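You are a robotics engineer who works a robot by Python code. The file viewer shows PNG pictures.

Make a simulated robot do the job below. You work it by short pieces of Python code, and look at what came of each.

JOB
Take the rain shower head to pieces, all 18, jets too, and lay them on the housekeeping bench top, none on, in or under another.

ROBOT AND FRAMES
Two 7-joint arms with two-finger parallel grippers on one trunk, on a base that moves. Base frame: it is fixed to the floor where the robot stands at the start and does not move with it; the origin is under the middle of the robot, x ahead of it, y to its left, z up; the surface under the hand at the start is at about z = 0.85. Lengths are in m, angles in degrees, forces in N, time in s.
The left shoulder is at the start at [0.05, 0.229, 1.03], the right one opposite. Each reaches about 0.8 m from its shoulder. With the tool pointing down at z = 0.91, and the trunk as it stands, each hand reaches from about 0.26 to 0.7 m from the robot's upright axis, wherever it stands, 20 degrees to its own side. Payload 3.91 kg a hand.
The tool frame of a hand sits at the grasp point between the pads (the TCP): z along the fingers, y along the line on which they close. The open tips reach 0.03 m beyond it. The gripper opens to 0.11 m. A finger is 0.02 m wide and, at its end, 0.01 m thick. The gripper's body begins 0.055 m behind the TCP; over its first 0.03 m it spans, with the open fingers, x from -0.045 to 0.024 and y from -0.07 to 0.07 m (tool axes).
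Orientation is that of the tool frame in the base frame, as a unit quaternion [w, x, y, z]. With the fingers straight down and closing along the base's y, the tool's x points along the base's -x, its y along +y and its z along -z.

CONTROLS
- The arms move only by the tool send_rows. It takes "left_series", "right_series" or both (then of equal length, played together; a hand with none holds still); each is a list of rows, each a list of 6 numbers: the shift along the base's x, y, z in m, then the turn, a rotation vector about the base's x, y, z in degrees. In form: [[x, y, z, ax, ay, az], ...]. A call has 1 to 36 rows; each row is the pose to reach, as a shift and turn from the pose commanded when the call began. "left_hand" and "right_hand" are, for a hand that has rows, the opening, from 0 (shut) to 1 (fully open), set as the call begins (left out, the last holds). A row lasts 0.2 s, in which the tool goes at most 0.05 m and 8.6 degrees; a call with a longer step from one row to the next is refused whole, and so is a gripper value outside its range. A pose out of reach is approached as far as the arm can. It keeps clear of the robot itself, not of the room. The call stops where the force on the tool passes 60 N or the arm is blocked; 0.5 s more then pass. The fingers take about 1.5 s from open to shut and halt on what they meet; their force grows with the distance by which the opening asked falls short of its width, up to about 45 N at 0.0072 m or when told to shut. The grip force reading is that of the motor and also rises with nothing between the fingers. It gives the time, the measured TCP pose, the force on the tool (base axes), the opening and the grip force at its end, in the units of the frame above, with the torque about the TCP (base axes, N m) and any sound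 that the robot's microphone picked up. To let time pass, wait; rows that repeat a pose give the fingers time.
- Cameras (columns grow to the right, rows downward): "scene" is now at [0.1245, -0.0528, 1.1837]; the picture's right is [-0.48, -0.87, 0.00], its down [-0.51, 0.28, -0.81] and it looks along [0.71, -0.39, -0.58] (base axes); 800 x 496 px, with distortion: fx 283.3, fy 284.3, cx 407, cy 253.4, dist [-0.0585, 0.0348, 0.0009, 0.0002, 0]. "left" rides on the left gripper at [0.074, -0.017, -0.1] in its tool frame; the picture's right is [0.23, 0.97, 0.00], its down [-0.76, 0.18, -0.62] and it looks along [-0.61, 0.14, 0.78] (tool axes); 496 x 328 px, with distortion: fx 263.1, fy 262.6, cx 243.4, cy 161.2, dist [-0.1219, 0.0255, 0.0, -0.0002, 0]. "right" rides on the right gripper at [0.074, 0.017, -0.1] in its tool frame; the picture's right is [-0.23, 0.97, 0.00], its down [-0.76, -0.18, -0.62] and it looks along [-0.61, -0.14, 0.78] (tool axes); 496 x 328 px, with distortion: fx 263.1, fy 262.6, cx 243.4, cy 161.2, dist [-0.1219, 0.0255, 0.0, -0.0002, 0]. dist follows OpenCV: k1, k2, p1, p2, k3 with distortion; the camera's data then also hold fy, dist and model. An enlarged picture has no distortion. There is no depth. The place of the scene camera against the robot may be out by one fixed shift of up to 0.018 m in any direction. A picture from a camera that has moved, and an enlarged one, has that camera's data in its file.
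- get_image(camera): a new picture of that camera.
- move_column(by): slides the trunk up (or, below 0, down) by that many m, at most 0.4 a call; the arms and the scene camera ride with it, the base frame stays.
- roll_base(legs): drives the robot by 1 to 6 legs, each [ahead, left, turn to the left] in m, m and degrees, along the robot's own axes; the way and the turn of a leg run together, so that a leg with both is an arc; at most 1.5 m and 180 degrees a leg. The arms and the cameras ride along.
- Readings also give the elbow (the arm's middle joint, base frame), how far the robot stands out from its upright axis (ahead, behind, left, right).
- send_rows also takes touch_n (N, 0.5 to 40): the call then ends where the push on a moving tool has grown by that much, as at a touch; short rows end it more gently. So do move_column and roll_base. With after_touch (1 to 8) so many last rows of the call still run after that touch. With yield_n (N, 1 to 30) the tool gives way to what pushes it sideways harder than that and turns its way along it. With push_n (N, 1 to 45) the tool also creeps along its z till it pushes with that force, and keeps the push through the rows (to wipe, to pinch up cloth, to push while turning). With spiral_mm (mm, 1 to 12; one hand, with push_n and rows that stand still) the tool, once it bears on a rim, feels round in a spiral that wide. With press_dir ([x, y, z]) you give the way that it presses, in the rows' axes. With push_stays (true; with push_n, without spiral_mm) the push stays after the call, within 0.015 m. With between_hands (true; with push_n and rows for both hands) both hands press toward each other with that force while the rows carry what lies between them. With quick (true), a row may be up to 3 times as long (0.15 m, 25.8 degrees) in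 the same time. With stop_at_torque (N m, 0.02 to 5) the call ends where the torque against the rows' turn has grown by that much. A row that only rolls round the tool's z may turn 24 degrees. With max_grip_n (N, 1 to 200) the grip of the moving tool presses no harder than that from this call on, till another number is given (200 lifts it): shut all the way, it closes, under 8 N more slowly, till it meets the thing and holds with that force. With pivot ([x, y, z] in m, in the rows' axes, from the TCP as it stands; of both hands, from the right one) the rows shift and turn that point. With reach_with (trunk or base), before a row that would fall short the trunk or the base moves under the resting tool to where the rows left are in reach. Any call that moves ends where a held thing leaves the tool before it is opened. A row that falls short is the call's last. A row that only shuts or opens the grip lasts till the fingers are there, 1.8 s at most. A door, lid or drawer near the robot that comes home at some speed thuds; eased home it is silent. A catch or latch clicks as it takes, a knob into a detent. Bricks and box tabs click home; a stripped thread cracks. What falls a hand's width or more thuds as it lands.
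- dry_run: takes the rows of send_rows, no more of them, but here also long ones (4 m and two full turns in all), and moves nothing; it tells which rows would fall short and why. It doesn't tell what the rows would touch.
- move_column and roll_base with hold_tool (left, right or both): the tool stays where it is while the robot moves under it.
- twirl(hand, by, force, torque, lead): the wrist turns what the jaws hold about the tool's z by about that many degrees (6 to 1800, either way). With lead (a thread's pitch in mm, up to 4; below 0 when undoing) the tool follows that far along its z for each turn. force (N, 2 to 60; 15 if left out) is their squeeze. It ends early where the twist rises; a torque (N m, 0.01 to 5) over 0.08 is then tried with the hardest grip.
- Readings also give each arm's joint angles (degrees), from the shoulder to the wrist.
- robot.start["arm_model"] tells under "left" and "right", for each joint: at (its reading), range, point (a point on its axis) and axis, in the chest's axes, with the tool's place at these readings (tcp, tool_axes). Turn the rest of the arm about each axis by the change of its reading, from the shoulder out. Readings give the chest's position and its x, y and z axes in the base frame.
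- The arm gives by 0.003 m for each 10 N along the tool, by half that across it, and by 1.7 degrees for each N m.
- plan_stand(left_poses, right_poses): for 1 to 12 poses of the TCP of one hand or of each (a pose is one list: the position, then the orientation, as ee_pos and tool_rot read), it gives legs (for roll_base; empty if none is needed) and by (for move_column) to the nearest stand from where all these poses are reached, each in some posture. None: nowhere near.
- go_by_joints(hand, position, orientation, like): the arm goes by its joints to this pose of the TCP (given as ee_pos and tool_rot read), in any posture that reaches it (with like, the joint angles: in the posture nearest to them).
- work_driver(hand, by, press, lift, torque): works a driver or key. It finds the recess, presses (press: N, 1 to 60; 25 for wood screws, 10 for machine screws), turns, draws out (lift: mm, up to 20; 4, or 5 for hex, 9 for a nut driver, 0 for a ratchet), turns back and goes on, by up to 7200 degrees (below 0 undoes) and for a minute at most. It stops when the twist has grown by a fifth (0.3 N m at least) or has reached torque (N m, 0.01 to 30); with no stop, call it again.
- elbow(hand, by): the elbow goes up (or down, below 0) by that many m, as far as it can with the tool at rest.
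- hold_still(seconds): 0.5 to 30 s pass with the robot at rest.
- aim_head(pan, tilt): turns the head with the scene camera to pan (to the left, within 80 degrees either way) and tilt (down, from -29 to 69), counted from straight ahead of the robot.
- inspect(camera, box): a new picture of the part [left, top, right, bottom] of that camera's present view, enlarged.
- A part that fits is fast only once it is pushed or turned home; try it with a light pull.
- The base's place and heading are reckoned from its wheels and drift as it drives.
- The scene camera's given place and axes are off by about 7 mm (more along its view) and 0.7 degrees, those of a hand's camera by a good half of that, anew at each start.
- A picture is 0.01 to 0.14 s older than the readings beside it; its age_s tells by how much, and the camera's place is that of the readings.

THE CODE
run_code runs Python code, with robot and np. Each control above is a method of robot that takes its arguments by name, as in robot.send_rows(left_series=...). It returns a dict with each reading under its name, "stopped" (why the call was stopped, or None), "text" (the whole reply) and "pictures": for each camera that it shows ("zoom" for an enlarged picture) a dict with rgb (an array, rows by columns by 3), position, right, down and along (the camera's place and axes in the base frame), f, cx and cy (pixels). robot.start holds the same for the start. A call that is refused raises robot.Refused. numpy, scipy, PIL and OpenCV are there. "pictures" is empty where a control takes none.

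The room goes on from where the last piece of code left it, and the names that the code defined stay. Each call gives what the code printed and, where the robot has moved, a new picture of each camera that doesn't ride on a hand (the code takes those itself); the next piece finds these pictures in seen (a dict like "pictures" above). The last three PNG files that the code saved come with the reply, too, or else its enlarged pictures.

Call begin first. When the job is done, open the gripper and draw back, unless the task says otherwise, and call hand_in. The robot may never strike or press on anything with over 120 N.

Request:
begin()

```text
The code runs in /workdir/runs/start0.
clock: 0.0
left_ee_pos: [0.3518, 0.0334, 1.1898]
left_tool_rot: [0.001, -0.001, 1.0, -0.001]
left_wrist_force: [-0.4, 0.7, 0.0]
left_torque: [-0.03, -0.02, -0.02]
left_width: 0.11
left_finger_force: 0.1
left_joint angles: [133.1, 14.5, -80.6, 77.3, -50.0, 115.2, -104.2]
left_elbow: [0.2701, 0.2898, 1.2424]
right_ee_pos: [0.3888, -0.2828, 1.1721]
right_tool_rot: [0.0, 0.0, 1.0, 0.0]
right_wrist_force: [0.5, -1.5, 1.1]
right_torque: [-0.02, -0.01, -0.01]
right_width: 0.11
right_finger_force: 0.1
right_joint angles: [-16.1, 141.6, 42.5, 84.9, -40.6, 105.4, -150.6]
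right_elbow: [0.1347, -0.4092, 1.2662]
trunk travel left (down, up): [-0.25, 0.253]
robot x, y, heading: [0.0022, -0.0007, -0.0]
stands out: [0.435, 0.295, 0.353, 0.485]
chest position: [0.0003, -0.0005, 1.0297]
chest axes: [[1.0, 0.0, 0.0], [0.0, 1.0, 0.0], [0.0, 0.0, 1.0]]
head pan, tilt: [-29.0, 35.8]
at 0 s; pictures: scene
```

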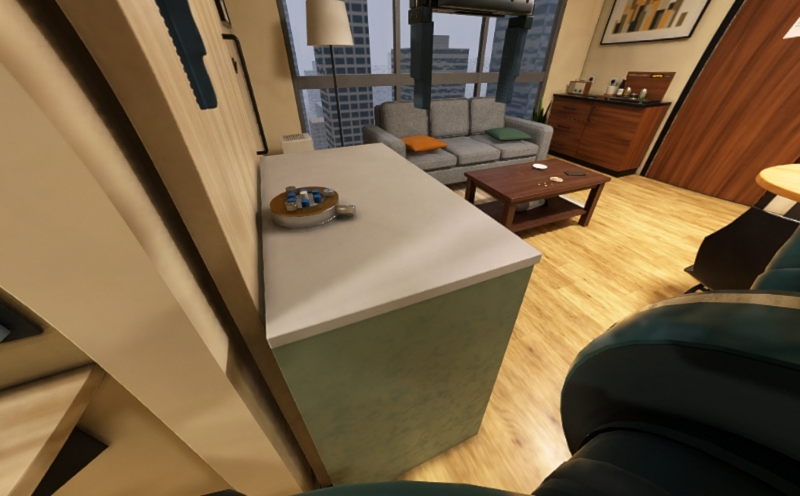

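```python
from PIL import Image
import json
def save(p,name):
    Image.fromarray(p['rgb']).save(name)
print({k:v for k,v in robot.start.items() if k not in ('pictures',)})
r=robot.inspect(camera='scene',box=[255,165,375,245])
save(r['pictures']['zoom'],'z.png')
print({k:v for k,v in r['pictures']['zoom'].items() if k!='rgb'}, r['pictures']['zoom']['rgb'].shape)
for c in ('left','right'):
    r=robot.get_image(camera=c)
    save(r['pictures'][c],c+'.png')
    print({k:v for k,v in r['pictures'][c].items() if k!='rgb'})
```

```text
{'stopped': None, 'text': 'clock: 0.0\nleft_ee_pos: [0.3518, 0.0334, 1.1898]\nleft_tool_rot: [0.001, -0.001, 1.0, -0.001]\nleft_wrist_force: [-0.4, 0.7, 0.0]\nleft_torque: [-0.03, -0.02, -0.02]\nleft_width: 0.11\nleft_finger_force: 0.1\nleft_joint angles: [133.1, 14.5, -80.6, 77.3, -50.0, 115.2, -104.2]\nleft_elbow: [0.2701, 0.2898, 1.2424]\nright_ee_pos: [0.3888, -0.2828, 1.1721]\nright_tool_rot: [0.0, 0.0, 1.0, 0.0]\nright_wrist_force: [0.5, -1.5, 1.1]\nright_torque: [-0.02, -0.01, -0.01]\nright_width: 0.11\nright_finger_force: 0.1\nright_joint angles: [-16.1, 141.6, 42.5, 84.9, -40.6, 105.4, -150.6]\nright_elbow: [0.1347, -0.4092, 1.2662]\ntrunk travel left (down, up): [-0.25, 0.253]\nrobot x, y, heading: [0.0022, -0.0007, -0.0]\nstands out: [0.435, 0.295, 0.353, 0.485]\nchest position: [0.0003, -0.0005, 1.0297]\nchest axes: [[1.0, 0.0, 0.0], [0.0, 1.0, 0.0], [0.0, 0.0, 1.0]]\nhead pan, tilt: [-29.0, 35.8]', 'clock': 0.0, 'left_ee_pos': [0.3518, 0.0334, 1.1898], 'left_tool_rot': [0.001, -0.001, 1.0, -0.001], 'left_wrist_force': [-0.4, 0.7, 0.0], 'left_torque': [-0.03, -0.02, -0.02], 'left_width': 0.11, 'left_finger_force': 0.1, 'left_joint angles': [133.1, 14.5, -80.6, 77.3, -50.0, 115.2, -104.2], 'left_elbow': [0.2701, 0.2898, 1.2424], 'right_ee_pos':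 [0.3888, -0.2828, 1.1721], 'right_tool_rot': [0.0, 0.0, 1.0, 0.0], 'right_wrist_force': [0.5, -1.5, 1.1], 'right_torque': [-0.02, -0.01, -0.01], 'right_width': 0.11, 'right_finger_force': 0.1, 'right_joint angles': [-16.1, 141.6, 42.5, 84.9, -40.6, 105.4, -150.6], 'right_elbow': [0.1347, -0.4092, 1.2662], 'trunk travel left (down, up)': [-0.25, 0.253], 'robot x, y, heading': [0.0022, -0.0007, -0.0], 'stands out': [0.435, 0.295, 0.353, 0.485], 'chest position': [0.0003, -0.0005, 1.0297], 'chest axes': [[1.0, 0.0, 0.0], [0.0, 1.0, 0.0], [0.0, 0.0, 1.0]], 'head pan, tilt': [-29.0, 35.8], 'arm_model': {'left': {'at': [133.06, 14.51, -80.56, 77.35, -50.05, 115.16, -104.17], 'range': [[-66.0, 170.0], [-23.0, 147.0], [-147.0, 147.0], [2.0, 144.0], [-164.0, 164.0], [-115.0, 115.0], [-172.0, 172.0]], 'point': [[0.05, 0.1646, 0.0], [0.05, 0.229, 0.0], [0.1158, 0.2523, 0.0615], [0.2706, 0.2876, 0.2107], [0.3054, 0.2125, 0.2633], [0.3507, 0.0336, 0.3503], [0.3508, 0.0335, 0.2953]], 'axis': [[0.0, -1.0, 0.0], [-0.6828, 0.0, 0.7306], [-0.7073, -0.2506, -0.661], [0.7036, -0.1588, -0.6926], [-0.2218, 0.8769, -0.4264], [0.9693, 0.2458, 0.0012], [-0.0015, 0.001, 1.0]], 'slides': [False, False, False, False, False, False, False], 'tcp': [0.351, 0.0334, 0.1603], 'tool_axes': [[-1.0, -0.001, -0.0015], [-0.001, 1.0, -0.001], [0.0015, -0.001, -1.0]]}, 'right': {'at': [-16.08, 141.58, 42.52, 84.95, -40.59, 105.35, -150.63], 'range': [[-66.0, 170.0], [-23.0, 147.0], [-147.0, 147.0], [2.0, 144.0], [-164.0, 164.0], [-115.0, 115.0], [-172.0, 172.0]], 'point': [[0.05, -0.1646, 0.0], [0.05, -0.229, 0.0], [0.0702, -0.2868, 0.07], [0.1338, -0.4111, 0.2374], [0.2173, -0.379, 0.2774], [0.3888, -0.2826, 0.3315], [0.3888, -0.2826, 0.2765]], 'axis': [[0.0, -1.0, 0.0], [-0.9609, 0.0, 0.277], [0.217, -0.6215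, 0.7528], [-0.5225, 0.5774, 0.6273], [0.8404, 0.4727, 0.2649], [-0.4902, 0.8716, 0.0], [0.0001, 0.0001, -1.0]], 'slides': [False, False, False, False, False, False, False], 'tcp': [0.3888, -0.2826, 0.1415], 'tool_axes': [[-1.0, 0.0002, -0.0001], [0.0002, 1.0, 0.0001], [0.0001, 0.0001, -1.0]]}}}
{'position': array([ 0.1245, -0.0528,  1.1837]), 'right': array([-0.4848, -0.8746,  0.    ]), 'down': array([-0.5112,  0.2834, -0.8114]), 'along': array([ 0.7097, -0.3934, -0.5845]), 'f': 1736.0, 'cx': 972.7, 'cy': 550.7, 'age_s': 0.031} (499, 800, 3)
{'position': array([0.278 , 0.0177, 1.29  ]), 'right': array([-0.2284,  0.9735, -0.0042]), 'down': array([0.7596, 0.1809, 0.6247]), 'along': array([ 0.6089,  0.1396, -0.7809]), 'f': 263.1, 'cx': 243.4, 'cy': 161.2, 'fy': 262.6, 'dist': array([-0.1219,  0.0255,  0.    , -0.0002,  0.    ]), 'model': 'radial', 'age_s': 0.046}
{'position': array([ 0.3169, -0.2641,  1.2723]), 'right': array([ 2.264e-01,  9.740e-01, -5.000e-04]), 'down': array([ 0.7621, -0.1768,  0.6229]), 'along': array([ 0.6066, -0.1414, -0.7823]), 'f': 263.1, 'cx': 243.4, 'cy': 161.2, 'fy': 262.6, 'dist': array([-0.1219,  0.0255,  0.    , -0.0002,  0.    ]), 'model': 'radial', 'age_s': 0.042}
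at 0 s; pictures: z.png, left.png, right.png
```

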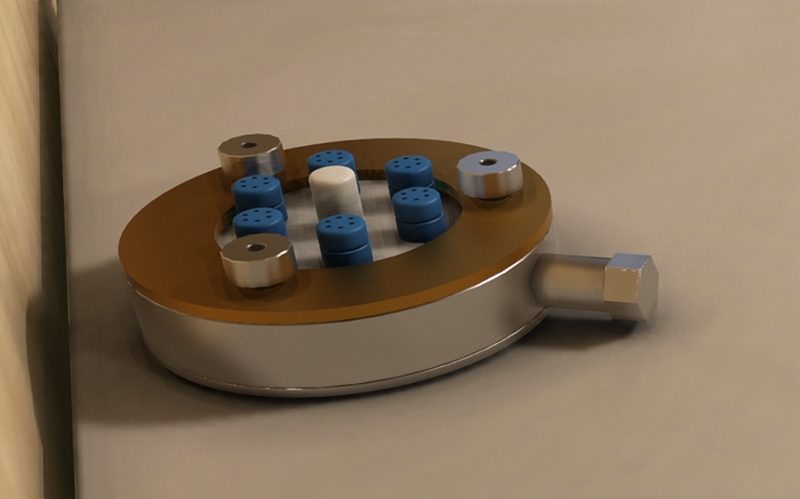

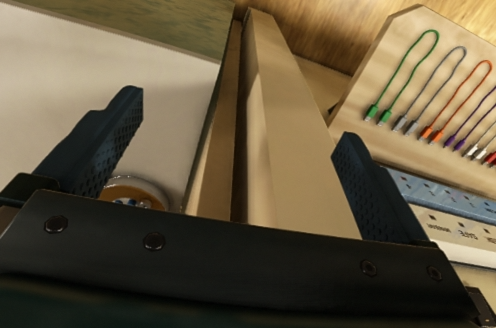

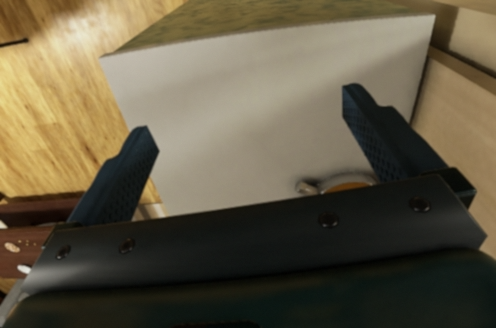

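```python
import cv2
from scipy.spatial.transform import Rotation as Rot
def ray(p,u,v):
    fx=p['f']; fy=p.get('fy',fx)
    if 'dist' in p:
        K=np.array([[fx,0,p['cx']],[0,fy,p['cy']],[0,0,1.]])
        x,y=cv2.undistortPointsIter(np.array([[[u,v]]],float),K,np.array(p['dist'],float),None,None,(3,100,1e-9))[0,0]
    else:
        x=(u-p['cx'])/fx; y=(v-p['cy'])/fy
    d=np.array(p['along'])+x*np.array(p['right'])+y*np.array(p['down'])
    return np.array(p['position']),d/np.linalg.norm(d)
def onz(p,u,v,z):
    o,d=ray(p,u,v); return o+d*(z-o[2])/d[2]
def proj(p,P):
    P=np.atleast_2d(P)-np.array(p['position'])
    x=P@np.array(p['right']); y=P@np.array(p['down']); z=P@np.array(p['along'])
    x=x/z;y=y/z
    if 'dist' in p:
        k1,k2,p1,p2,k3=p['dist']; r2=x*x+y*y; s=1+k1*r2+k2*r2*r2+k3*r2**3
        x,y=x*s+2*p1*x*y+p2*(r2+2*x*x), y*s+p1*(r2+2*y*y)+2*p2*x*y
    return np.stack([p['cx']+p['f']*x,p['cy']+p.get('fy',p['f'])*y],1)
def tri(obs):
    A=np.zeros((3,3));b=np.zeros(3);R=[]
    for p,u,v in obs:
        o,d=ray(p,u,v);M=np.eye(3)-np.outer(d,d);A+=M;b+=M@o;R.append((o,M))
    X=np.linalg.solve(A,b)
    return X,[round(float(np.linalg.norm(M@(X-o))),4) for o,M in R]
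np.set_printoptions(precision=4,suppress=True)
s0=robot.start['pictures']['scene']
for n,(u,v) in dict(head=(305,205),c1=(267,339),c2=(541,254),c3=(383,143),c4=(259,156)).items():
    print(n,onz(s0,u,v,0.85))
robot.aim_head(pan=10,tilt=25)
save(robot.get_image(camera='scene')['pictures']['scene'],'a.png')
robot.aim_head(pan=-70,tilt=35)
save(robot.get_image(camera='scene')['pictures']['scene'],'b.png')
robot.aim_head(pan=60,tilt=35)
save(robot.get_image(camera='scene')['pictures']['scene'],'c.png')
robot.aim_head(pan=-15,tilt=35)
```

```text
head [ 0.8547 -0.146   0.85  ]
c1 [0.444  0.0003 0.85  ]
c2 [ 0.396  -0.5147  0.85  ]
c3 [ 1.3167 -0.5912  0.85  ]
c4 [ 1.3962 -0.0824  0.85  ]
at 8 s; pictures: scene, a.png, b.png, c.png
```

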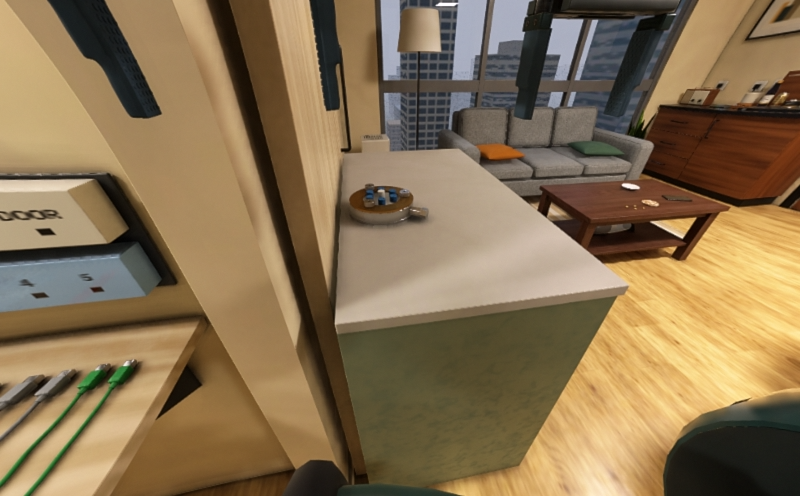

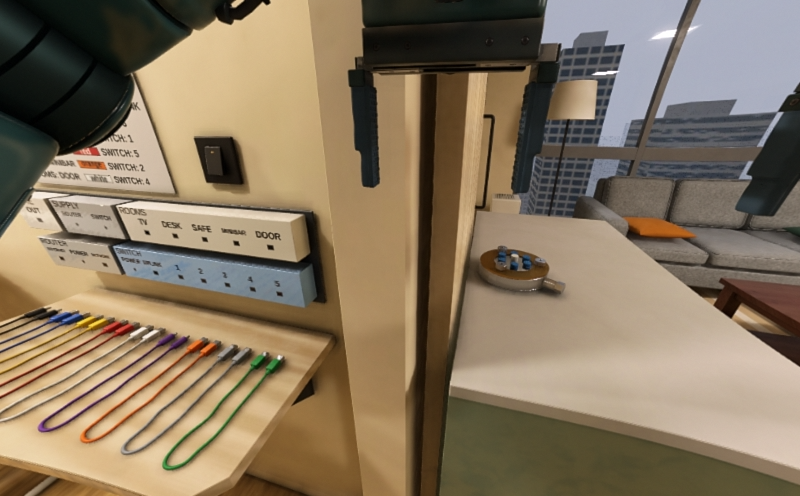

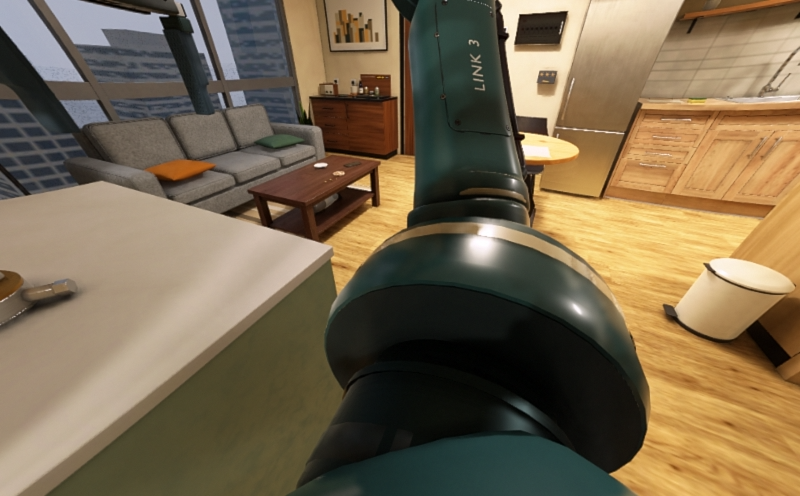

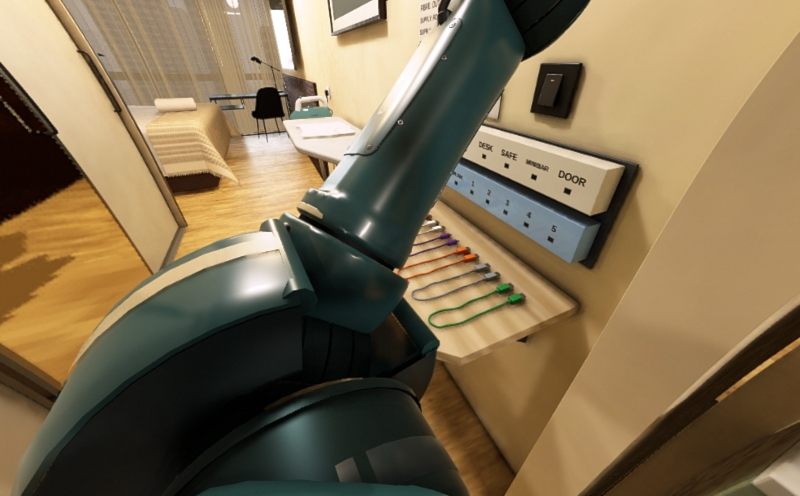

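```python
for n,(u,v) in dict(leg1=(508,231),leg2=(583,225),leg3=(467,207),benchfoot=(477,434),sofa=(440,187),cab=(618,176),chair=(690,272)).items():
    print(n,onz(s0,u,v,0.0))
robot.aim_head(pan=-70,tilt=35)
pb=robot.get_image(camera='scene')['pictures']['scene']
for n,(u,v) in dict(bin=(672,318),bin2=(720,341),cab=(750,325),cab2=(798,380),leg=(315,240),leg2=(377,205),leg3=(267,226),table=(530,225)).items():
    print(n,onz(pb,u,v,0.0))
robot.aim_head(pan=-80,tilt=10)
save(robot.get_image(camera='scene')['pictures']['scene'],'a.png')
robot.aim_head(pan=-45,tilt=65)
save(robot.get_image(camera='scene')['pictures']['scene'],'b.png')
robot.aim_head(pan=80,tilt=15)
save(robot.get_image(camera='scene')['pictures']['scene'],'c.png')
robot.aim_head(pan=-45,tilt=35)
```

```text
leg1 [ 1.4362 -1.7145  0.    ]
leg2 [ 1.1986 -2.3549  0.    ]
leg3 [ 1.9347 -1.6938  0.    ]
benchfoot [ 0.3986 -0.5118  0.    ]
sofa [ 2.4458 -1.7412  0.    ]
cab [ 1.7219 -3.8236  0.    ]
chair [ 0.4596 -2.4059 -0.    ]
bin [-0.9643 -1.6159  0.    ]
bin2 [-1.125  -1.5154  0.    ]
cab [-1.3206 -1.7029  0.    ]
cab2 [-1.2996 -1.3792  0.    ]
leg [ 1.3934 -1.6199  0.    ]
leg2 [ 1.2018 -2.3624 -0.    ]
leg3 [ 1.9218 -1.6685  0.    ]
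table [-0.2014 -2.461   0.    ]
at 17 s; pictures: scene, a.png, b.png, c.png
```

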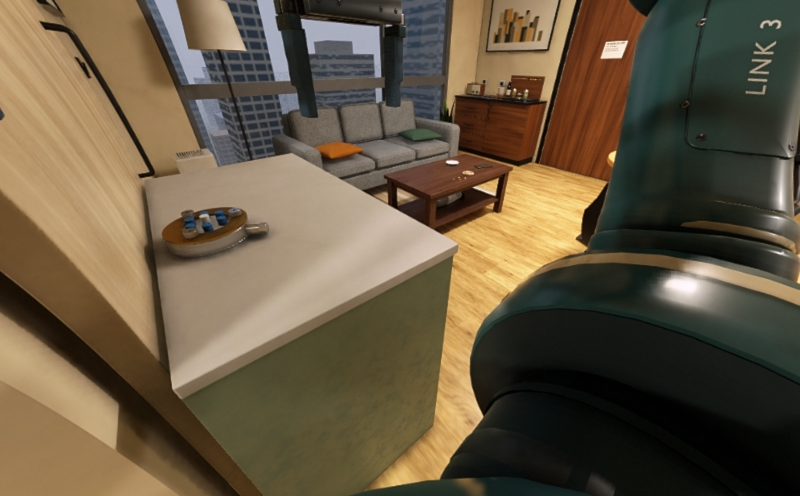

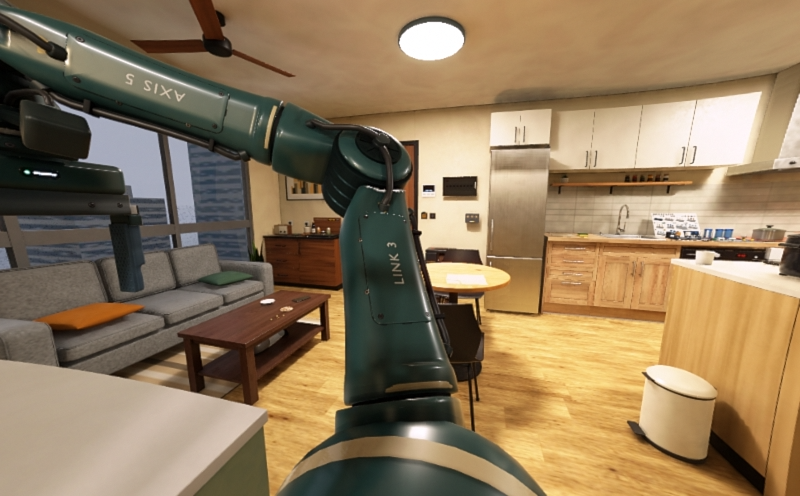

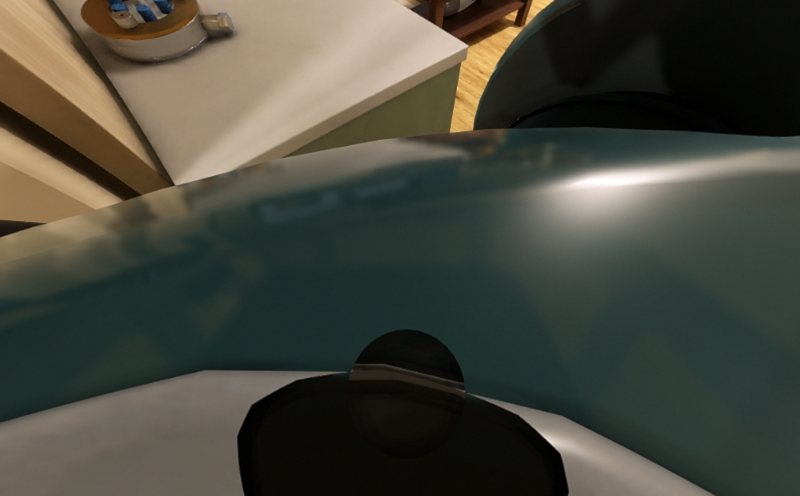

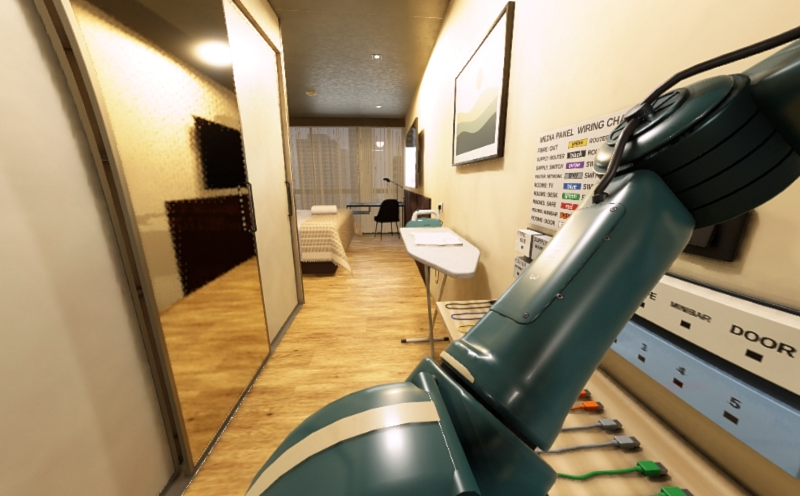

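```python
def show(r,keys=None):
    t=r['text']
    print(t)
r=robot.roll_base(legs=[[-0.03,-1.08,0],[0,0,85]])
show(r)
robot.aim_head(pan=-45,tilt=35)
```

```text
clock: 30.7
left_ee_pos: [0.3071, -0.9849, 1.1905]
left_tool_rot: [0.001, 0.006, 1.0, -0.001]
left_wrist_force: [0.3, -0.4, 0.5]
left_torque: [0.02, 0.02, -0.02]
left_width: 0.11
left_finger_force: 0.0
left_joint angles: [133.1, 14.5, -80.6, 77.3, -50.0, 115.2, -104.2]
left_elbow: [0.2296, -0.7278, 1.2444]
right_ee_pos: [0.3416, -1.3018, 1.1723]
right_tool_rot: [0.0, 0.005, 1.0, 0.0]
right_wrist_force: [-0.5, 1.0, 0.4]
right_torque: [-0.02, -0.04, 0.0]
right_width: 0.11
right_finger_force: 0.1
right_joint angles: [-16.1, 141.6, 42.5, 84.9, -40.6, 105.4, -150.6]
right_elbow: [0.0843, -1.4281, 1.2688]
trunk travel left (down, up): [-0.25, 0.253]
robot x, y, heading: [-0.046, -1.0148, -1.0]
stands out: [0.435, 0.295, 0.353, 0.485]
chest position: [-0.0442, -1.0141, 1.0301]
chest axes: [[0.9999, -0.0109, 0.0], [0.0109, 0.9999, 0.0], [0.0, 0.0, 1.0]]
head pan, tilt: [-44.9, 35.0]
stops so far: 1
stopped in leg 1: the robot was blocked (the scanner: something stands in the base's way); the commanded pose is now the measured one
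at 32 s; pictures: scene
```

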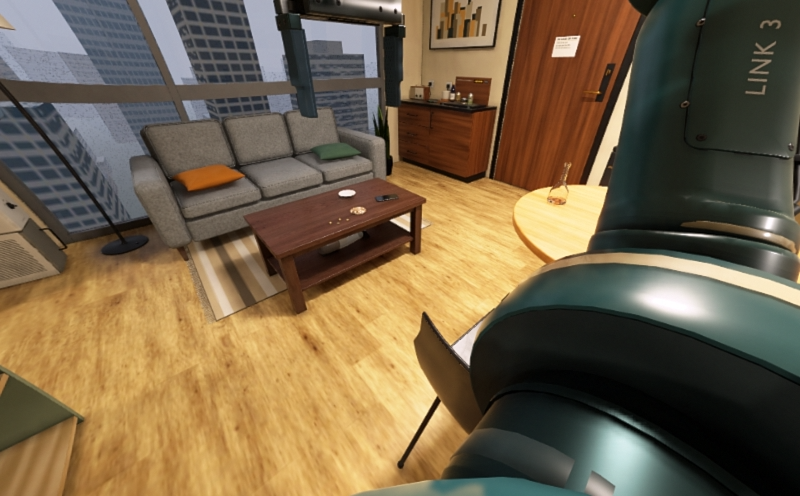

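```python
p=seen['scene']
for n,(u,v) in dict(chairleg=(400,467),benchfoot=(83,418),tableleg=(300,311),rug=(215,320)).items():
    print(n,onz(p,u,v,0.0))
print(onz(p,424,313,0.8))
robot.aim_head(pan=-80,tilt=45)
pa=robot.get_image(camera='scene')['pictures']['scene'];save(pa,'a.png')
robot.aim_head(pan=30,tilt=40)
```

```text
chairleg [ 0.3422 -1.343   0.    ]
benchfoot [ 1.3739 -0.578   0.    ]
tableleg [ 1.2851 -1.467   0.    ]
rug [ 1.561  -1.0952  0.    ]
[ 0.2926 -1.3727  0.8   ]
at 35 s; pictures: scene, a.png
```

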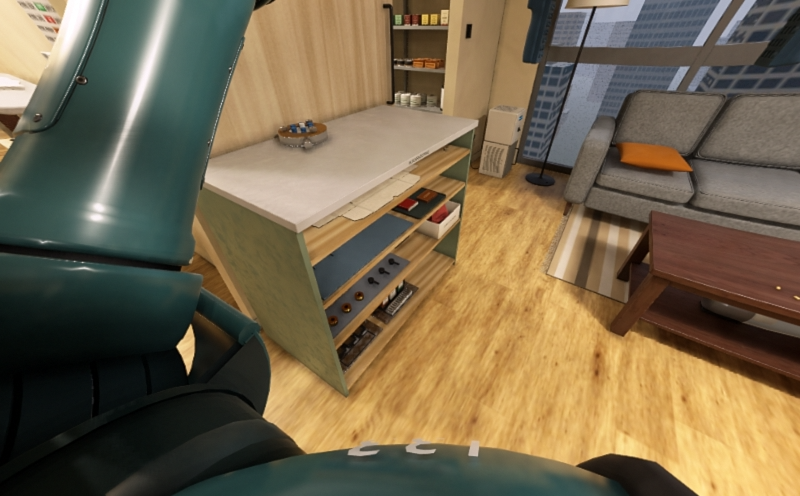

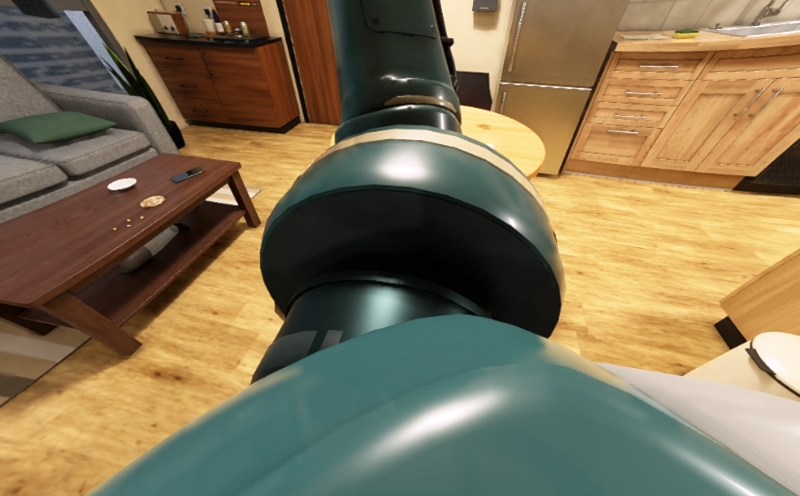

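```python
p=seen['scene']
for n,(u,v) in dict(c2=(298,226),c3=(478,120),c4=(385,105),head=(302,140)).items():
    print(n,onz(p,u,v,0.85))
for n,(u,v) in dict(f1=(347,396),f2=(455,264)).items():
    print(n,onz(p,u,v,0.0))
r=robot.roll_base(legs=[[0,0.08,0],[0.55,0.0,-2],[0.3,-0.04,0]])
show(r)
robot.aim_head(pan=60,tilt=45)
```

```text
c2 [ 0.3797 -0.5377  0.85  ]
c3 [ 1.3104 -0.6089  0.85  ]
c4 [ 1.3406 -0.1281  0.85  ]
head [ 0.7684 -0.1522  0.85  ]
f1 [ 0.3903 -0.506  -0.    ]
f2 [ 1.3503 -0.5866  0.    ]
clock: 41.4
left_ee_pos: [1.1509, -0.9828, 1.1908]
left_tool_rot: [0.001, 0.018, 1.0, -0.001]
left_wrist_force: [0.3, 0.0, 0.0]
left_torque: [0.0, -0.01, 0.01]
left_width: 0.11
left_finger_force: 0.0
left_joint angles: [133.1, 14.5, -80.6, 77.3, -50.0, 115.2, -104.2]
left_elbow: [1.0795, -0.7266, 1.2381]
right_ee_pos: [1.1772, -1.2985, 1.1714]
right_tool_rot: [0.0, 0.019, 1.0, 0.001]
right_wrist_force: [-0.1, -0.3, -0.3]
right_torque: [0.0, 0.03, 0.02]
right_width: 0.11
right_finger_force: 0.0
right_joint angles: [-16.1, 141.6, 42.5, 84.9, -40.6, 105.4, -150.6]
right_elbow: [0.9163, -1.4151, 1.2655]
trunk travel left (down, up): [-0.25, 0.253]
robot x, y, heading: [0.8013, -1.0034, -2.1]
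stands out: [0.435, 0.295, 0.353, 0.485]
chest position: [0.799, -1.0028, 1.0294]
chest axes: [[0.9993, -0.0383, -0.0001], [0.0383, 0.9993, 0.0], [0.0001, 0.0, 1.0]]
head pan, tilt: [30.0, 40.1]
stops so far: 1
at 43 s; pictures: scene
```

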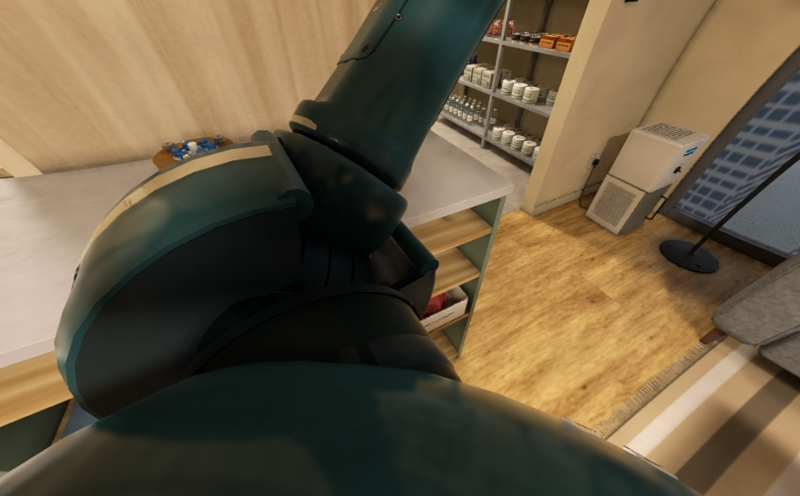

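```python
r=robot.roll_base(legs=[[0,0,87.4]])
show(r)
robot.aim_head(pan=0,tilt=35)
```

```text
clock: 46.8
left_ee_pos: [0.778, -0.6511, 1.1906]
left_tool_rot: [0.002, -0.696, 0.718, 0.0]
left_wrist_force: [-1.2, 0.7, 0.2]
left_torque: [0.0, 0.01, -0.02]
left_width: 0.11
left_finger_force: 0.1
left_joint angles: [133.1, 14.5, -80.5, 77.4, -50.0, 115.1, -104.2]
left_elbow: [0.5197, -0.7247, 1.2442]
right_ee_pos: [1.0936, -0.6227, 1.1716]
right_tool_rot: [0.001, -0.695, 0.719, 0.0]
right_wrist_force: [-0.5, -0.9, 0.8]
right_torque: [0.01, 0.01, -0.03]
right_width: 0.11
right_finger_force: 0.0
right_joint angles: [-16.1, 141.6, 42.5, 84.9, -40.6, 105.4, -150.6]
right_elbow: [1.2164, -0.8827, 1.2642]
trunk travel left (down, up): [-0.25, 0.253]
robot x, y, heading: [0.7994, -0.9972, 87.9]
stands out: [0.435, 0.295, 0.353, 0.485]
chest position: [0.7985, -1.0028, 1.0294]
chest axes: [[0.0334, 0.9994, 0.0], [-0.9994, 0.0334, -0.0002], [-0.0002, 0.0001, 1.0]]
head pan, tilt: [59.9, 44.9]
stops so far: 1
at 49 s; pictures: scene
```

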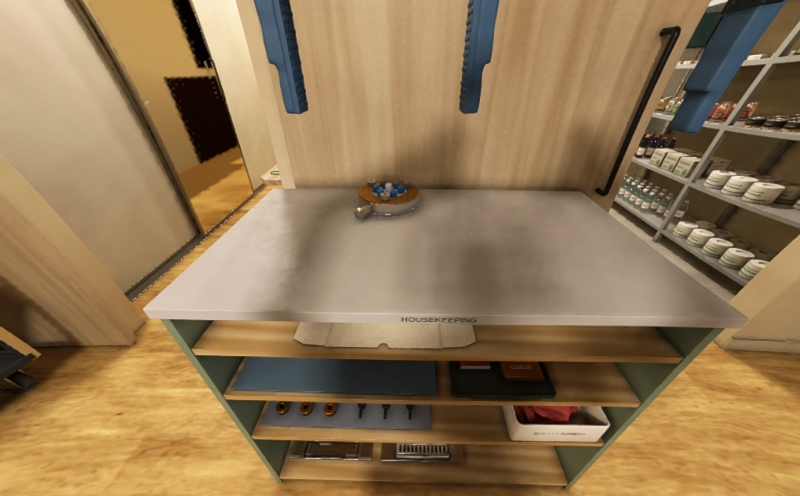

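```python
p=seen['scene']
print({k:v for k,v in p.items() if k!='rgb'})
for n,(u,v) in dict(fl=(144,309),fr=(749,319),bl=(273,189),br=(582,192),head=(388,203)).items():
    print(n,onz(p,u,v,0.85))
r=robot.inspect(camera='scene',box=[330,165,450,240]); pz1=r['pictures']['zoom']; save(pz1,'a.png')
r=robot.inspect(camera='scene',box=[180,300,700,490]); save(r['pictures']['zoom'],'b.png')
```

```text
{'position': array([ 0.8032, -0.8635,  1.1852]), 'right': array([ 0.9995, -0.0315,  0.    ]), 'down': array([-0.018 , -0.5732, -0.8192]), 'along': array([ 0.0258,  0.8188, -0.5734]), 'f': 283.3, 'cx': 407.0, 'cy': 253.4, 'fy': 284.3, 'dist': array([-0.0585,  0.0348,  0.0009,  0.0002,  0.    ]), 'model': 'radial', 'age_s': 0.047}
fl [ 0.3806 -0.5294  0.85  ]
fr [ 1.3467 -0.5786  0.85  ]
bl [ 0.4115 -0.0224  0.85  ]
br [ 1.366  -0.0735  0.85  ]
head [ 0.7733 -0.1404  0.85  ]
at 49 s; pictures: a.png, b.png
```

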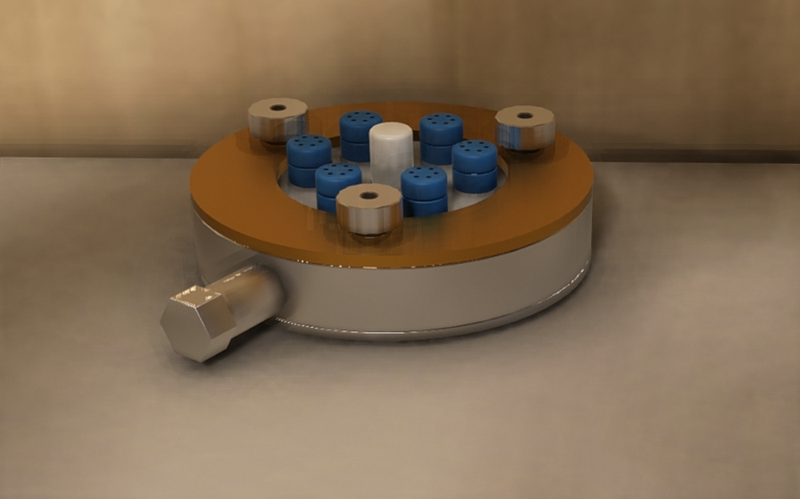

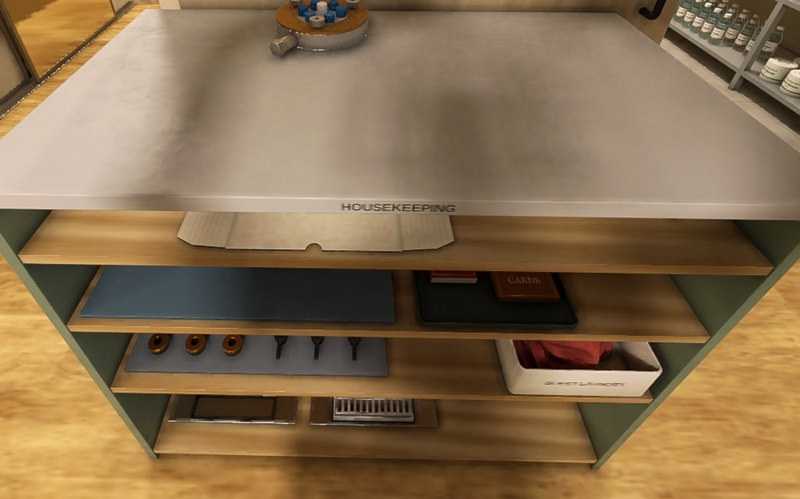

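```python
S={}
def upd(r):
    for k,v in r.items():
        if k not in('pictures','text'): S[k]=v
    return r
def q2R(q): return Rot.from_quat([q[1],q[2],q[3],q[0]])
def R2q(R):
    q=R.as_quat(); return [float(q[3]),float(q[0]),float(q[1]),float(q[2])]
def pos(h): return np.array(S[h+'_ee_pos'])
def rot(h): return q2R(S[h+'_tool_rot'])
R0=Rot.from_matrix(np.diag([-1.,1,-1]))
def down(yaw,pitch=0,roll=0):
    # pitch>0: fingers lean forward (away from camera side)
    return Rot.from_euler('z',yaw,degrees=True)*Rot.from_euler('y',-pitch,degrees=True)*Rot.from_euler('x',roll,degrees=True)*R0
def yawof(h):
    m=rot(h).as_matrix(); return np.degrees(np.arctan2(m[1,1],m[0,1]))-90
def brief(r,h=None):
    for k in ([h] if h else ['left','right']):
        print(k,'pos',r[k+'_ee_pos'],'yaw %.1f'%(((yawof(k)+180)%360)-180),'F',r[k+'_wrist_force'],'T',r[k+'_torque'],'w',r[k+'_width'],'gf',r[k+'_finger_force'],'j',r[k+'_joint angles'])
    extra=[l for l in r['text'].split('\n') if not l.startswith(('left_','right_','clock','trunk travel','robot x','stands out','chest','head pan','stops so far'))]
    if extra: print('   ',extra)
def mkrows(h,P=None,R=None,step=0.04,astep=7.5,n=None):
    d=np.zeros(3) if P is None else np.array(P,float)-pos(h)
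    rv=np.zeros(3) if R is None else (R*rot(h).inv()).as_rotvec(degrees=True)
    if n is None: n=max(1,int(np.ceil(np.linalg.norm(d)/step)),int(np.ceil(np.linalg.norm(rv)/astep)))
    return [[float(x) for x in np.r_[d,rv]*(i+1)/n] for i in range(n)]
def mv(h,P=None,R=None,g=None,step=0.04,astep=7.5,hold=0,quiet=False,**kw):
    rows=mkrows(h,P,R,step,astep)
    if len(rows)+hold>36: rows=mkrows(h,P,R,n=36-hold)
    rows+= [rows[-1]]*hold
    a={h+'_series':rows}
    if g is not None: a[h+'_hand']=float(g)
    r=upd(robot.send_rows(**a,**kw))
    if not quiet or r['stopped']: brief(r,h)
    return r
def rel(h,d,**kw): return mv(h,pos(h)+np.array(d,float),**kw)
def grip(h,w,n=1,**kw):
    r=upd(robot.send_rows(**{h+'_series':[[0]*6]*n,h+'_hand':float(w/0.11)},**kw)); brief(r,h); return r
def dry(h,P=None,R=None):
    r=robot.dry_run(**{h+'_series':mkrows(h,P,R)[:36]}); print(r['text']); return r
def pic(c,name=None):
    r=robot.get_image(camera=c); p=r['pictures'][c]
    if c!='scene': p['tcp']=pos(c); p['R']=rot(c); p['hand']=c
    if name: save(p,name)
    return p
def zoom(c,box,name=None):
    r=robot.inspect(camera=c,box=[int(b) for b in box]); p=r['pictures']['zoom']
    if c!='scene': p['tcp']=pos(c); p['R']=rot(c); p['hand']=c
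    if name: save(p,name)
    return p
r=upd(robot.roll_base(legs=[[0.115,0,-0.9]]))
show(r)
```

```text
clock: 50.0
left_ee_pos: [0.7877, -0.5375, 1.1901]
left_tool_rot: [0.001, -0.689, 0.725, 0.001]
left_wrist_force: [-1.0, -0.5, 0.5]
left_torque: [0.0, 0.02, 0.0]
left_width: 0.11
left_finger_force: 0.1
left_joint angles: [133.1, 14.5, -80.6, 77.4, -50.0, 115.2, -104.2]
left_elbow: [0.528, -0.6048, 1.2397]
right_ee_pos: [1.1043, -0.5148, 1.1722]
right_tool_rot: [-0.001, -0.69, 0.724, 0.0]
right_wrist_force: [0.4, 0.2, -0.5]
right_torque: [-0.02, 0.01, -0.02]
right_width: 0.11
right_finger_force: 0.1
right_joint angles: [-16.1, 141.6, 42.5, 85.0, -40.6, 105.4, -150.6]
right_elbow: [1.2234, -0.7793, 1.2634]
trunk travel left (down, up): [-0.25, 0.253]
robot x, y, heading: [0.8044, -0.8892, 87.1]
stands out: [0.435, 0.295, 0.353, 0.485]
chest position: [0.8045, -0.8896, 1.0302]
chest axes: [[0.0491, 0.9988, -0.0003], [-0.9988, 0.0491, 0.0], [0.0001, 0.0003, 1.0]]
head pan, tilt: [0.1, 35.0]
stops so far: 1
at 50 s; pictures: scene
```

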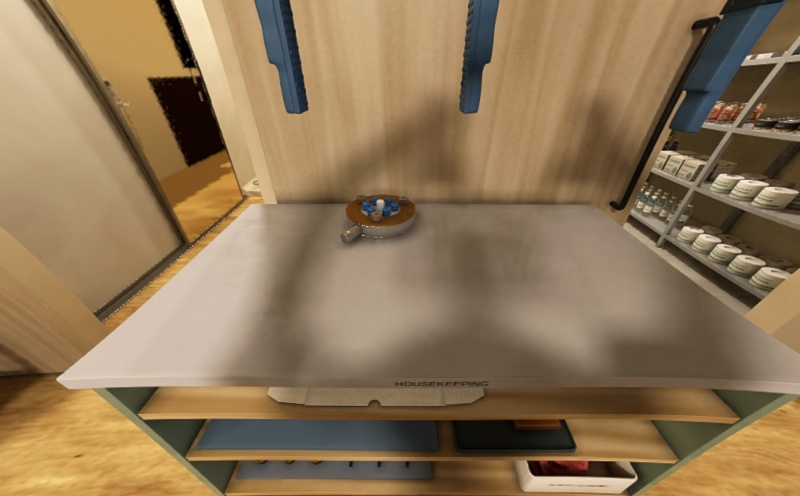

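```python
p=seen['scene']
print(onz(p,347,237,0.865),onz(p,380,210,0.885),onz(p,346,211,0.885),onz(p,415,211,0.885))
for n,(u,v) in dict(fl=(57,379),bl=(249,204),br=(594,205)).items():
    print(n,onz(p,u,v,0.85))
dry('left',[0.73,-0.29,0.99],down(87))
dry('left',[0.72,-0.24,0.88],down(70))
dry('left',[0.77,-0.15,0.93],down(87))
dry('right',[0.77,-0.15,0.93],down(87))
```

```text
[ 0.7055 -0.2271  0.865 ] [ 0.7748 -0.1417  0.885 ] [ 0.6948 -0.1427  0.885 ] [ 0.8572 -0.1509  0.885 ]
fl [ 0.3777 -0.5268  0.85  ]
bl [ 0.401  -0.0114  0.85  ]
br [ 1.3667 -0.0618  0.85  ]
every row is in reach
left hand would fall short: row 11 (row 11: joint 7 at its end (1 is at the shoulder); short by 0.005 m and 0.0 degrees; another posture of the arm reaches the last pose; with reach_with the robot looks for a place from which the rows are in reach)
left hand would fall short: row 9, 10, 11, 12 (row 9: joint 4 at its end (1 is at the shoulder); short by 0.036 m and 0.0 degrees; no clear posture reaches the last pose from here; it does with the base 0.2 m ahead and 0.0 to the left; with reach_with the robot looks for a place from which the rows are in reach)
right hand would fall short: row 4, 5, 6, 7, 8, 9, 10, 11, 12, 13, 14 (row 4: joint 2, 6 at its end (1 is at the shoulder); short by 0.019 m and 0.0 degrees; no clear posture reaches the last pose from here; it does with the base 0.3 m ahead and 0.0 to the left; with reach_with the robot looks for a place from which the rows are in reach)
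at 50 s; pictures: scene
```

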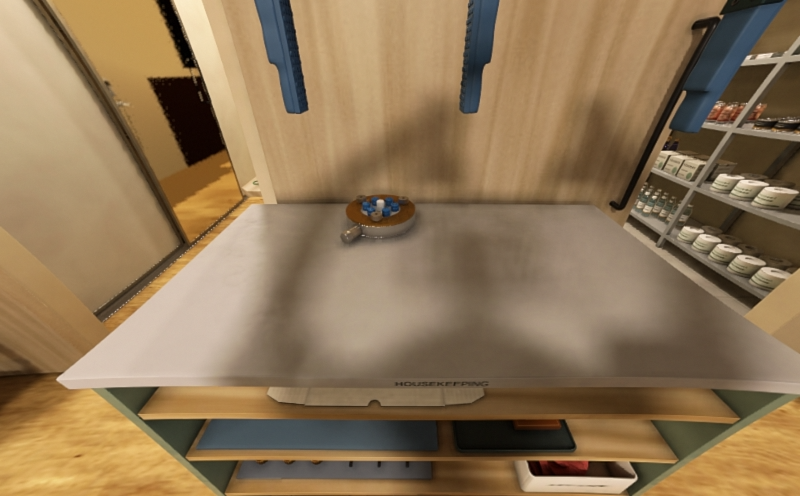

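```python
from scipy.optimize import least_squares
AM=robot.start['arm_model']
def chest():
    return np.array(S['chest position']),np.array(S['chest axes'])
def fk(h,q,pts=False):
    m=AM[h]; R=np.eye(3); t=np.zeros(3); PP=[]
    for i in range(7):
        a=np.array(m['axis'][i]);a=a/np.linalg.norm(a);p=np.array(m['point'][i])
        PP.append(R@p+t)
        Ri=Rot.from_rotvec(a*np.radians(q[i]-m['at'][i])).as_matrix()
        t=t+R@(p-Ri@p); R=R@Ri
    P=R@np.array(m['tcp'])+t; T=R@np.array(m['tool_axes']).T
    c,A=chest(); A=A.T
    if pts: return [c+A@x for x in PP+[P]]
    return c+A@P, A@T
for h in('left','right'):
    P,T=fk(h,S[h+'_joint angles']); print(P,pos(h)); print((Rot.from_matrix(T)*rot(h).inv()).as_rotvec(degrees=True))
def iks(h,P,R,n=40,seed=0,q0=None):
    rg=np.array(AM[h]['range']); mid=rg.mean(1); half=(rg[:,1]-rg[:,0])/2
    rs=np.random.RandomState(seed); out=[]
    def f(q):
        p,T=fk(h,q)
        return np.r_[(p-P)*1000,(Rot.from_matrix(T)*R.inv()).as_rotvec(degrees=True)*3,((q-mid)/half)**3*1.0]
    for k in range(n):
        s=least_squares(f,mid+half*rs.uniform(-.8,.8,7) if q0 is None else np.clip(q0,rg[:,0]+.1,rg[:,1]-.1),bounds=(rg[:,0],rg[:,1]),max_nfev=60)
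        if np.linalg.norm(s.fun[:6])<1 and not any(np.abs(s.x-o[1]).max()<15 for o in out): out.append((s.cost,s.x))
    out.sort(key=lambda x:x[0])
    return out
import time
t=time.time()
for h,P,R in (('left',[0.72,-0.26,0.92],down(65)),('left',[0.75,-0.40,0.92],down(87)),('right',[0.85,-0.40,0.92],down(87)),('right',[1.0,-0.40,1.0],down(87))):
    print(h,P)
    for c,q in iks(h,np.array(P),R,n=10): print('  ',round(c,2),q.round(0),fk(h,q,True)[3])
print(time.time()-t)
```

```text
[ 0.7883 -0.5377  1.1903] [ 0.7877 -0.5375  1.1901]
[-0.107   0.0444  0.0931]
[ 1.1059 -0.5153  1.1712] [ 1.1043 -0.5148  1.1722]
[-0.0362 -0.1519 -0.0816]
left [0.72, -0.26, 0.92]
   0.27 [ 99.   7. -93.  37.  97. -96.   8.] [ 0.5751 -0.5213  1.0766]
   0.76 [  98.    7.  -90.   37.  -86.   97. -172.] [ 0.5747 -0.5208  1.0734]
   0.85 [  81.  -18.   20.   37.  -25. -115.  -19.] [ 0.6814 -0.537   0.9997]
   1.36 [ 84. -23.  38.  37. 135. 112. 156.] [ 0.702  -0.544   1.0129]
left [0.75, -0.4, 0.92]
   0.2 [104.  24. -96.  87. 103. -91.  63.] [ 0.4845 -0.5408  1.1008]
   0.22 [ 109.   23. -102.   88.  -72.   87. -118.] [ 0.4872 -0.5457  1.1211]
right [0.85, -0.4, 0.92]
   0.21 [104.  14. -95.  80. 103. -91.  65.] [ 1.1065 -0.5565  1.1   ]
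   0.22 [ 108.   13. -101.   80.  -71.   87. -116.] [ 1.1032 -0.5617  1.1216]
right [1.0, -0.4, 1.0]
   0.34 [ 119.   33. -104.   84.  -67.   95. -131.] [ 1.202  -0.6199  1.1549]
7.175344705581665
at 50 s; pictures: none, as the robot has not moved
```

```python
def gj(h,P,R,like=None):
    kw={} if like is None else {'like':[float(x) for x in like]}
    r=upd(robot.go_by_joints(hand=h,position=[float(x) for x in P],orientation=R2q(R),**kw)); brief(r,h); return r
for h,P in (('left',[0.66,-0.44,1.08]),('right',[1.02,-0.45,1.08])):
    sol=iks(h,np.array(P),down(87),n=1,q0=np.array([104,20,-95,85,103,-91,63.]))
    print(sol)
    try: gj(h,P,down(87),sol[0][1])
    except robot.Refused as e: print('refused',e)
```

```text
[(np.float64(0.4282837459659373), array([ 129.2627,   35.1581, -101.2586,   88.822 ,  121.6944, -102.5188,
         53.8217]))]
left pos [0.6601, -0.4394, 1.0804] yaw 87.1 F [0.5, -0.1, 0.6] T [0.02, -0.03, -0.01] w 0.11 gf 0.1 j [126.2, 35.4, -96.8, 88.8, 119.4, -104.9, 55.3]
[(np.float64(0.44287720706980366), array([ 129.5905,   37.9913, -102.6634,   87.8184,  120.5181, -103.4586,
         50.1887]))]
refused it found no way there; nothing moved
at 56 s; pictures: scene
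```

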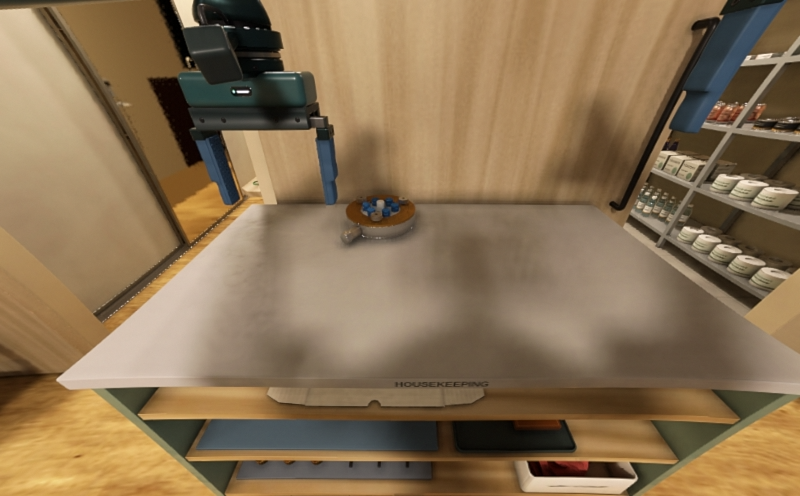

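```python
qa=np.array(S['right_joint angles']); 
sol=iks('right',np.array([1.10,-0.48,1.10]),down(87),n=1,q0=np.array([119,33,-104,84,-67,95,-131.]))
qb=sol[0][1]; print(qb)
for s in np.linspace(0,1,9):
    q=qa+(qb-qa)*s; P,T=fk('right',q); print(s,q.round(0),P,T[:,2],fk('right',q,True)[3])
```

```text
[ 135.6593   49.2955 -105.5202   90.7136  -60.1027  109.2331 -137.3169]
0.0 [ -16.  142.   42.   85.  -41.  105. -151.] [ 1.1056 -0.5149  1.1715] [ 0.0006 -0.0001 -1.    ] [ 1.2215 -0.7759  1.2678]
0.125 [   3.  130.   24.   86.  -43.  106. -149.] [ 1.2158 -0.5636  1.1826] [-0.1031  0.122  -0.9872] [ 1.2678 -0.8542  1.2368]
0.25 [  22.  119.    5.   86.  -45.  106. -147.] [ 1.2886 -0.6041  1.1483] [-0.2597  0.2066 -0.9434] [ 1.3049 -0.9012  1.1768]
0.375 [  41.  107.  -13.   87.  -48.  107. -146.] [ 1.3148 -0.61    1.092 ] [-0.4305  0.2332 -0.872 ] [ 1.331  -0.9069  1.1084]
0.5 [  60.   95.  -32.   88.  -50.  107. -144.] [ 1.2961 -0.5812  1.0451] [-0.563   0.1839 -0.8058] [ 1.3445 -0.8738  1.0547]
0.625 [  79.   84.  -50.   89.  -53.  108. -142.] [ 1.2453 -0.5378  1.0267] [-0.6051  0.0775 -0.7924] [ 1.3443 -0.8161  1.0336]
0.75 [  98.   72.  -69.   89.  -55.  108. -141.] [ 1.1821 -0.5017  1.0361] [-0.5219 -0.025  -0.8526] [ 1.3305 -0.7554  1.0527]
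0.875 [ 117.   61.  -87.   90.  -58.  109. -139.] [ 1.1281 -0.483   1.0625] [-0.3093 -0.0569 -0.9493] [ 1.3036 -0.7136  1.107 ]
1.0 [ 136.   49. -106.   91.  -60.  109. -137.] [ 1.1  -0.48  1.1 ] [-0.  0. -1.] [ 1.2654 -0.7065  1.1817]
at 56 s; pictures: none, as the robot has not moved
```

```python
def gq(h,q):
    P,T=fk(h,q); return gj(h,P,Rot.from_matrix(T),q)
try:
    for s in (0.3,0.65,1.0):
        gq('right',qa+(qb-qa)*s)
    sol=iks('right',np.array([1.05,-0.45,1.08]),down(87),n=1,q0=np.array([104,20,-95,85,103,-91,63.]))
    gj('right',[1.05,-0.45,1.08],down(87),sol[0][1])
except robot.Refused as e: print('refused',e)
```

```text
right pos [1.3046, -0.6121, 1.1267] yaw 58.3 F [-0.3, 0.2, 0.3] T [-0.04, -0.02, 0.0] w 0.11 gf 0.0 j [28.4, 118.1, -5.3, 86.1, -42.9, 103.8, -149.8]
right pos [1.2325, -0.5294, 1.0248] yaw 68.0 F [0.0, -0.4, -0.7] T [-0.01, 0.03, -0.02] w 0.11 gf 0.1 j [74.9, 80.8, -45.1, 89.0, -54.6, 108.8, -141.2]
right pos [1.1005, -0.4792, 1.0998] yaw 87.1 F [-0.3, 0.0, 0.4] T [-0.01, 0.01, -0.01] w 0.11 gf 0.1 j [136.5, 49.1, -106.5, 90.3, -59.7, 109.0, -138.0]
right pos [1.0499, -0.4499, 1.0794] yaw 86.8 F [0.4, 0.3, -0.7] T [-0.03, -0.02, 0.01] w 0.11 gf 0.1 j [136.8, 40.0, -113.9, 87.8, 124.3, -99.9, 43.6]
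at 69 s; pictures: scene
```

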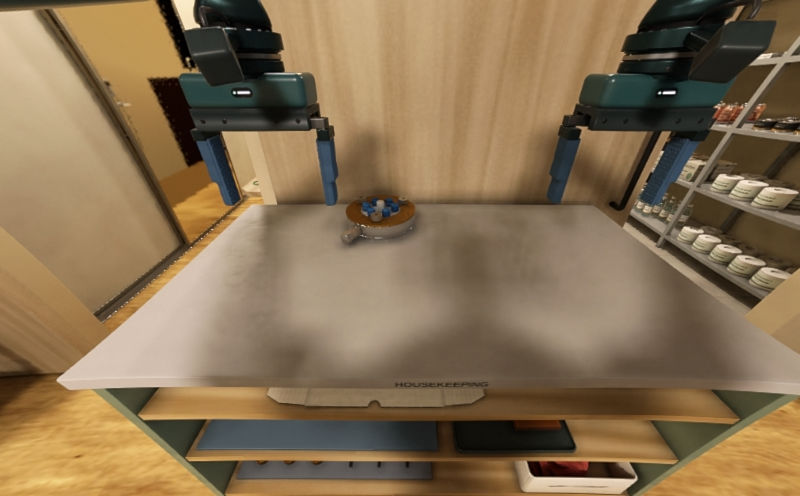

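```python
dry('left',[0.73,-0.24,0.97],down(65,15))
mv('left',[0.73,-0.24,0.97],down(65,15))
pl1=pic('left','a.png')
```

```text
every row is in reach
left pos [0.7299, -0.2388, 0.9691] yaw 65.0 F [0.1, 0.2, -0.4] T [0.05, 0.02, 0.0] w 0.11 gf 0.0 j [105.7, 12.5, -98.0, 47.2, 101.5, -83.0, 12.3]
    ["left joints allow a turn about the tool's z of: [180.0, -160.0]"]
at 71 s; pictures: scene, a.png
```

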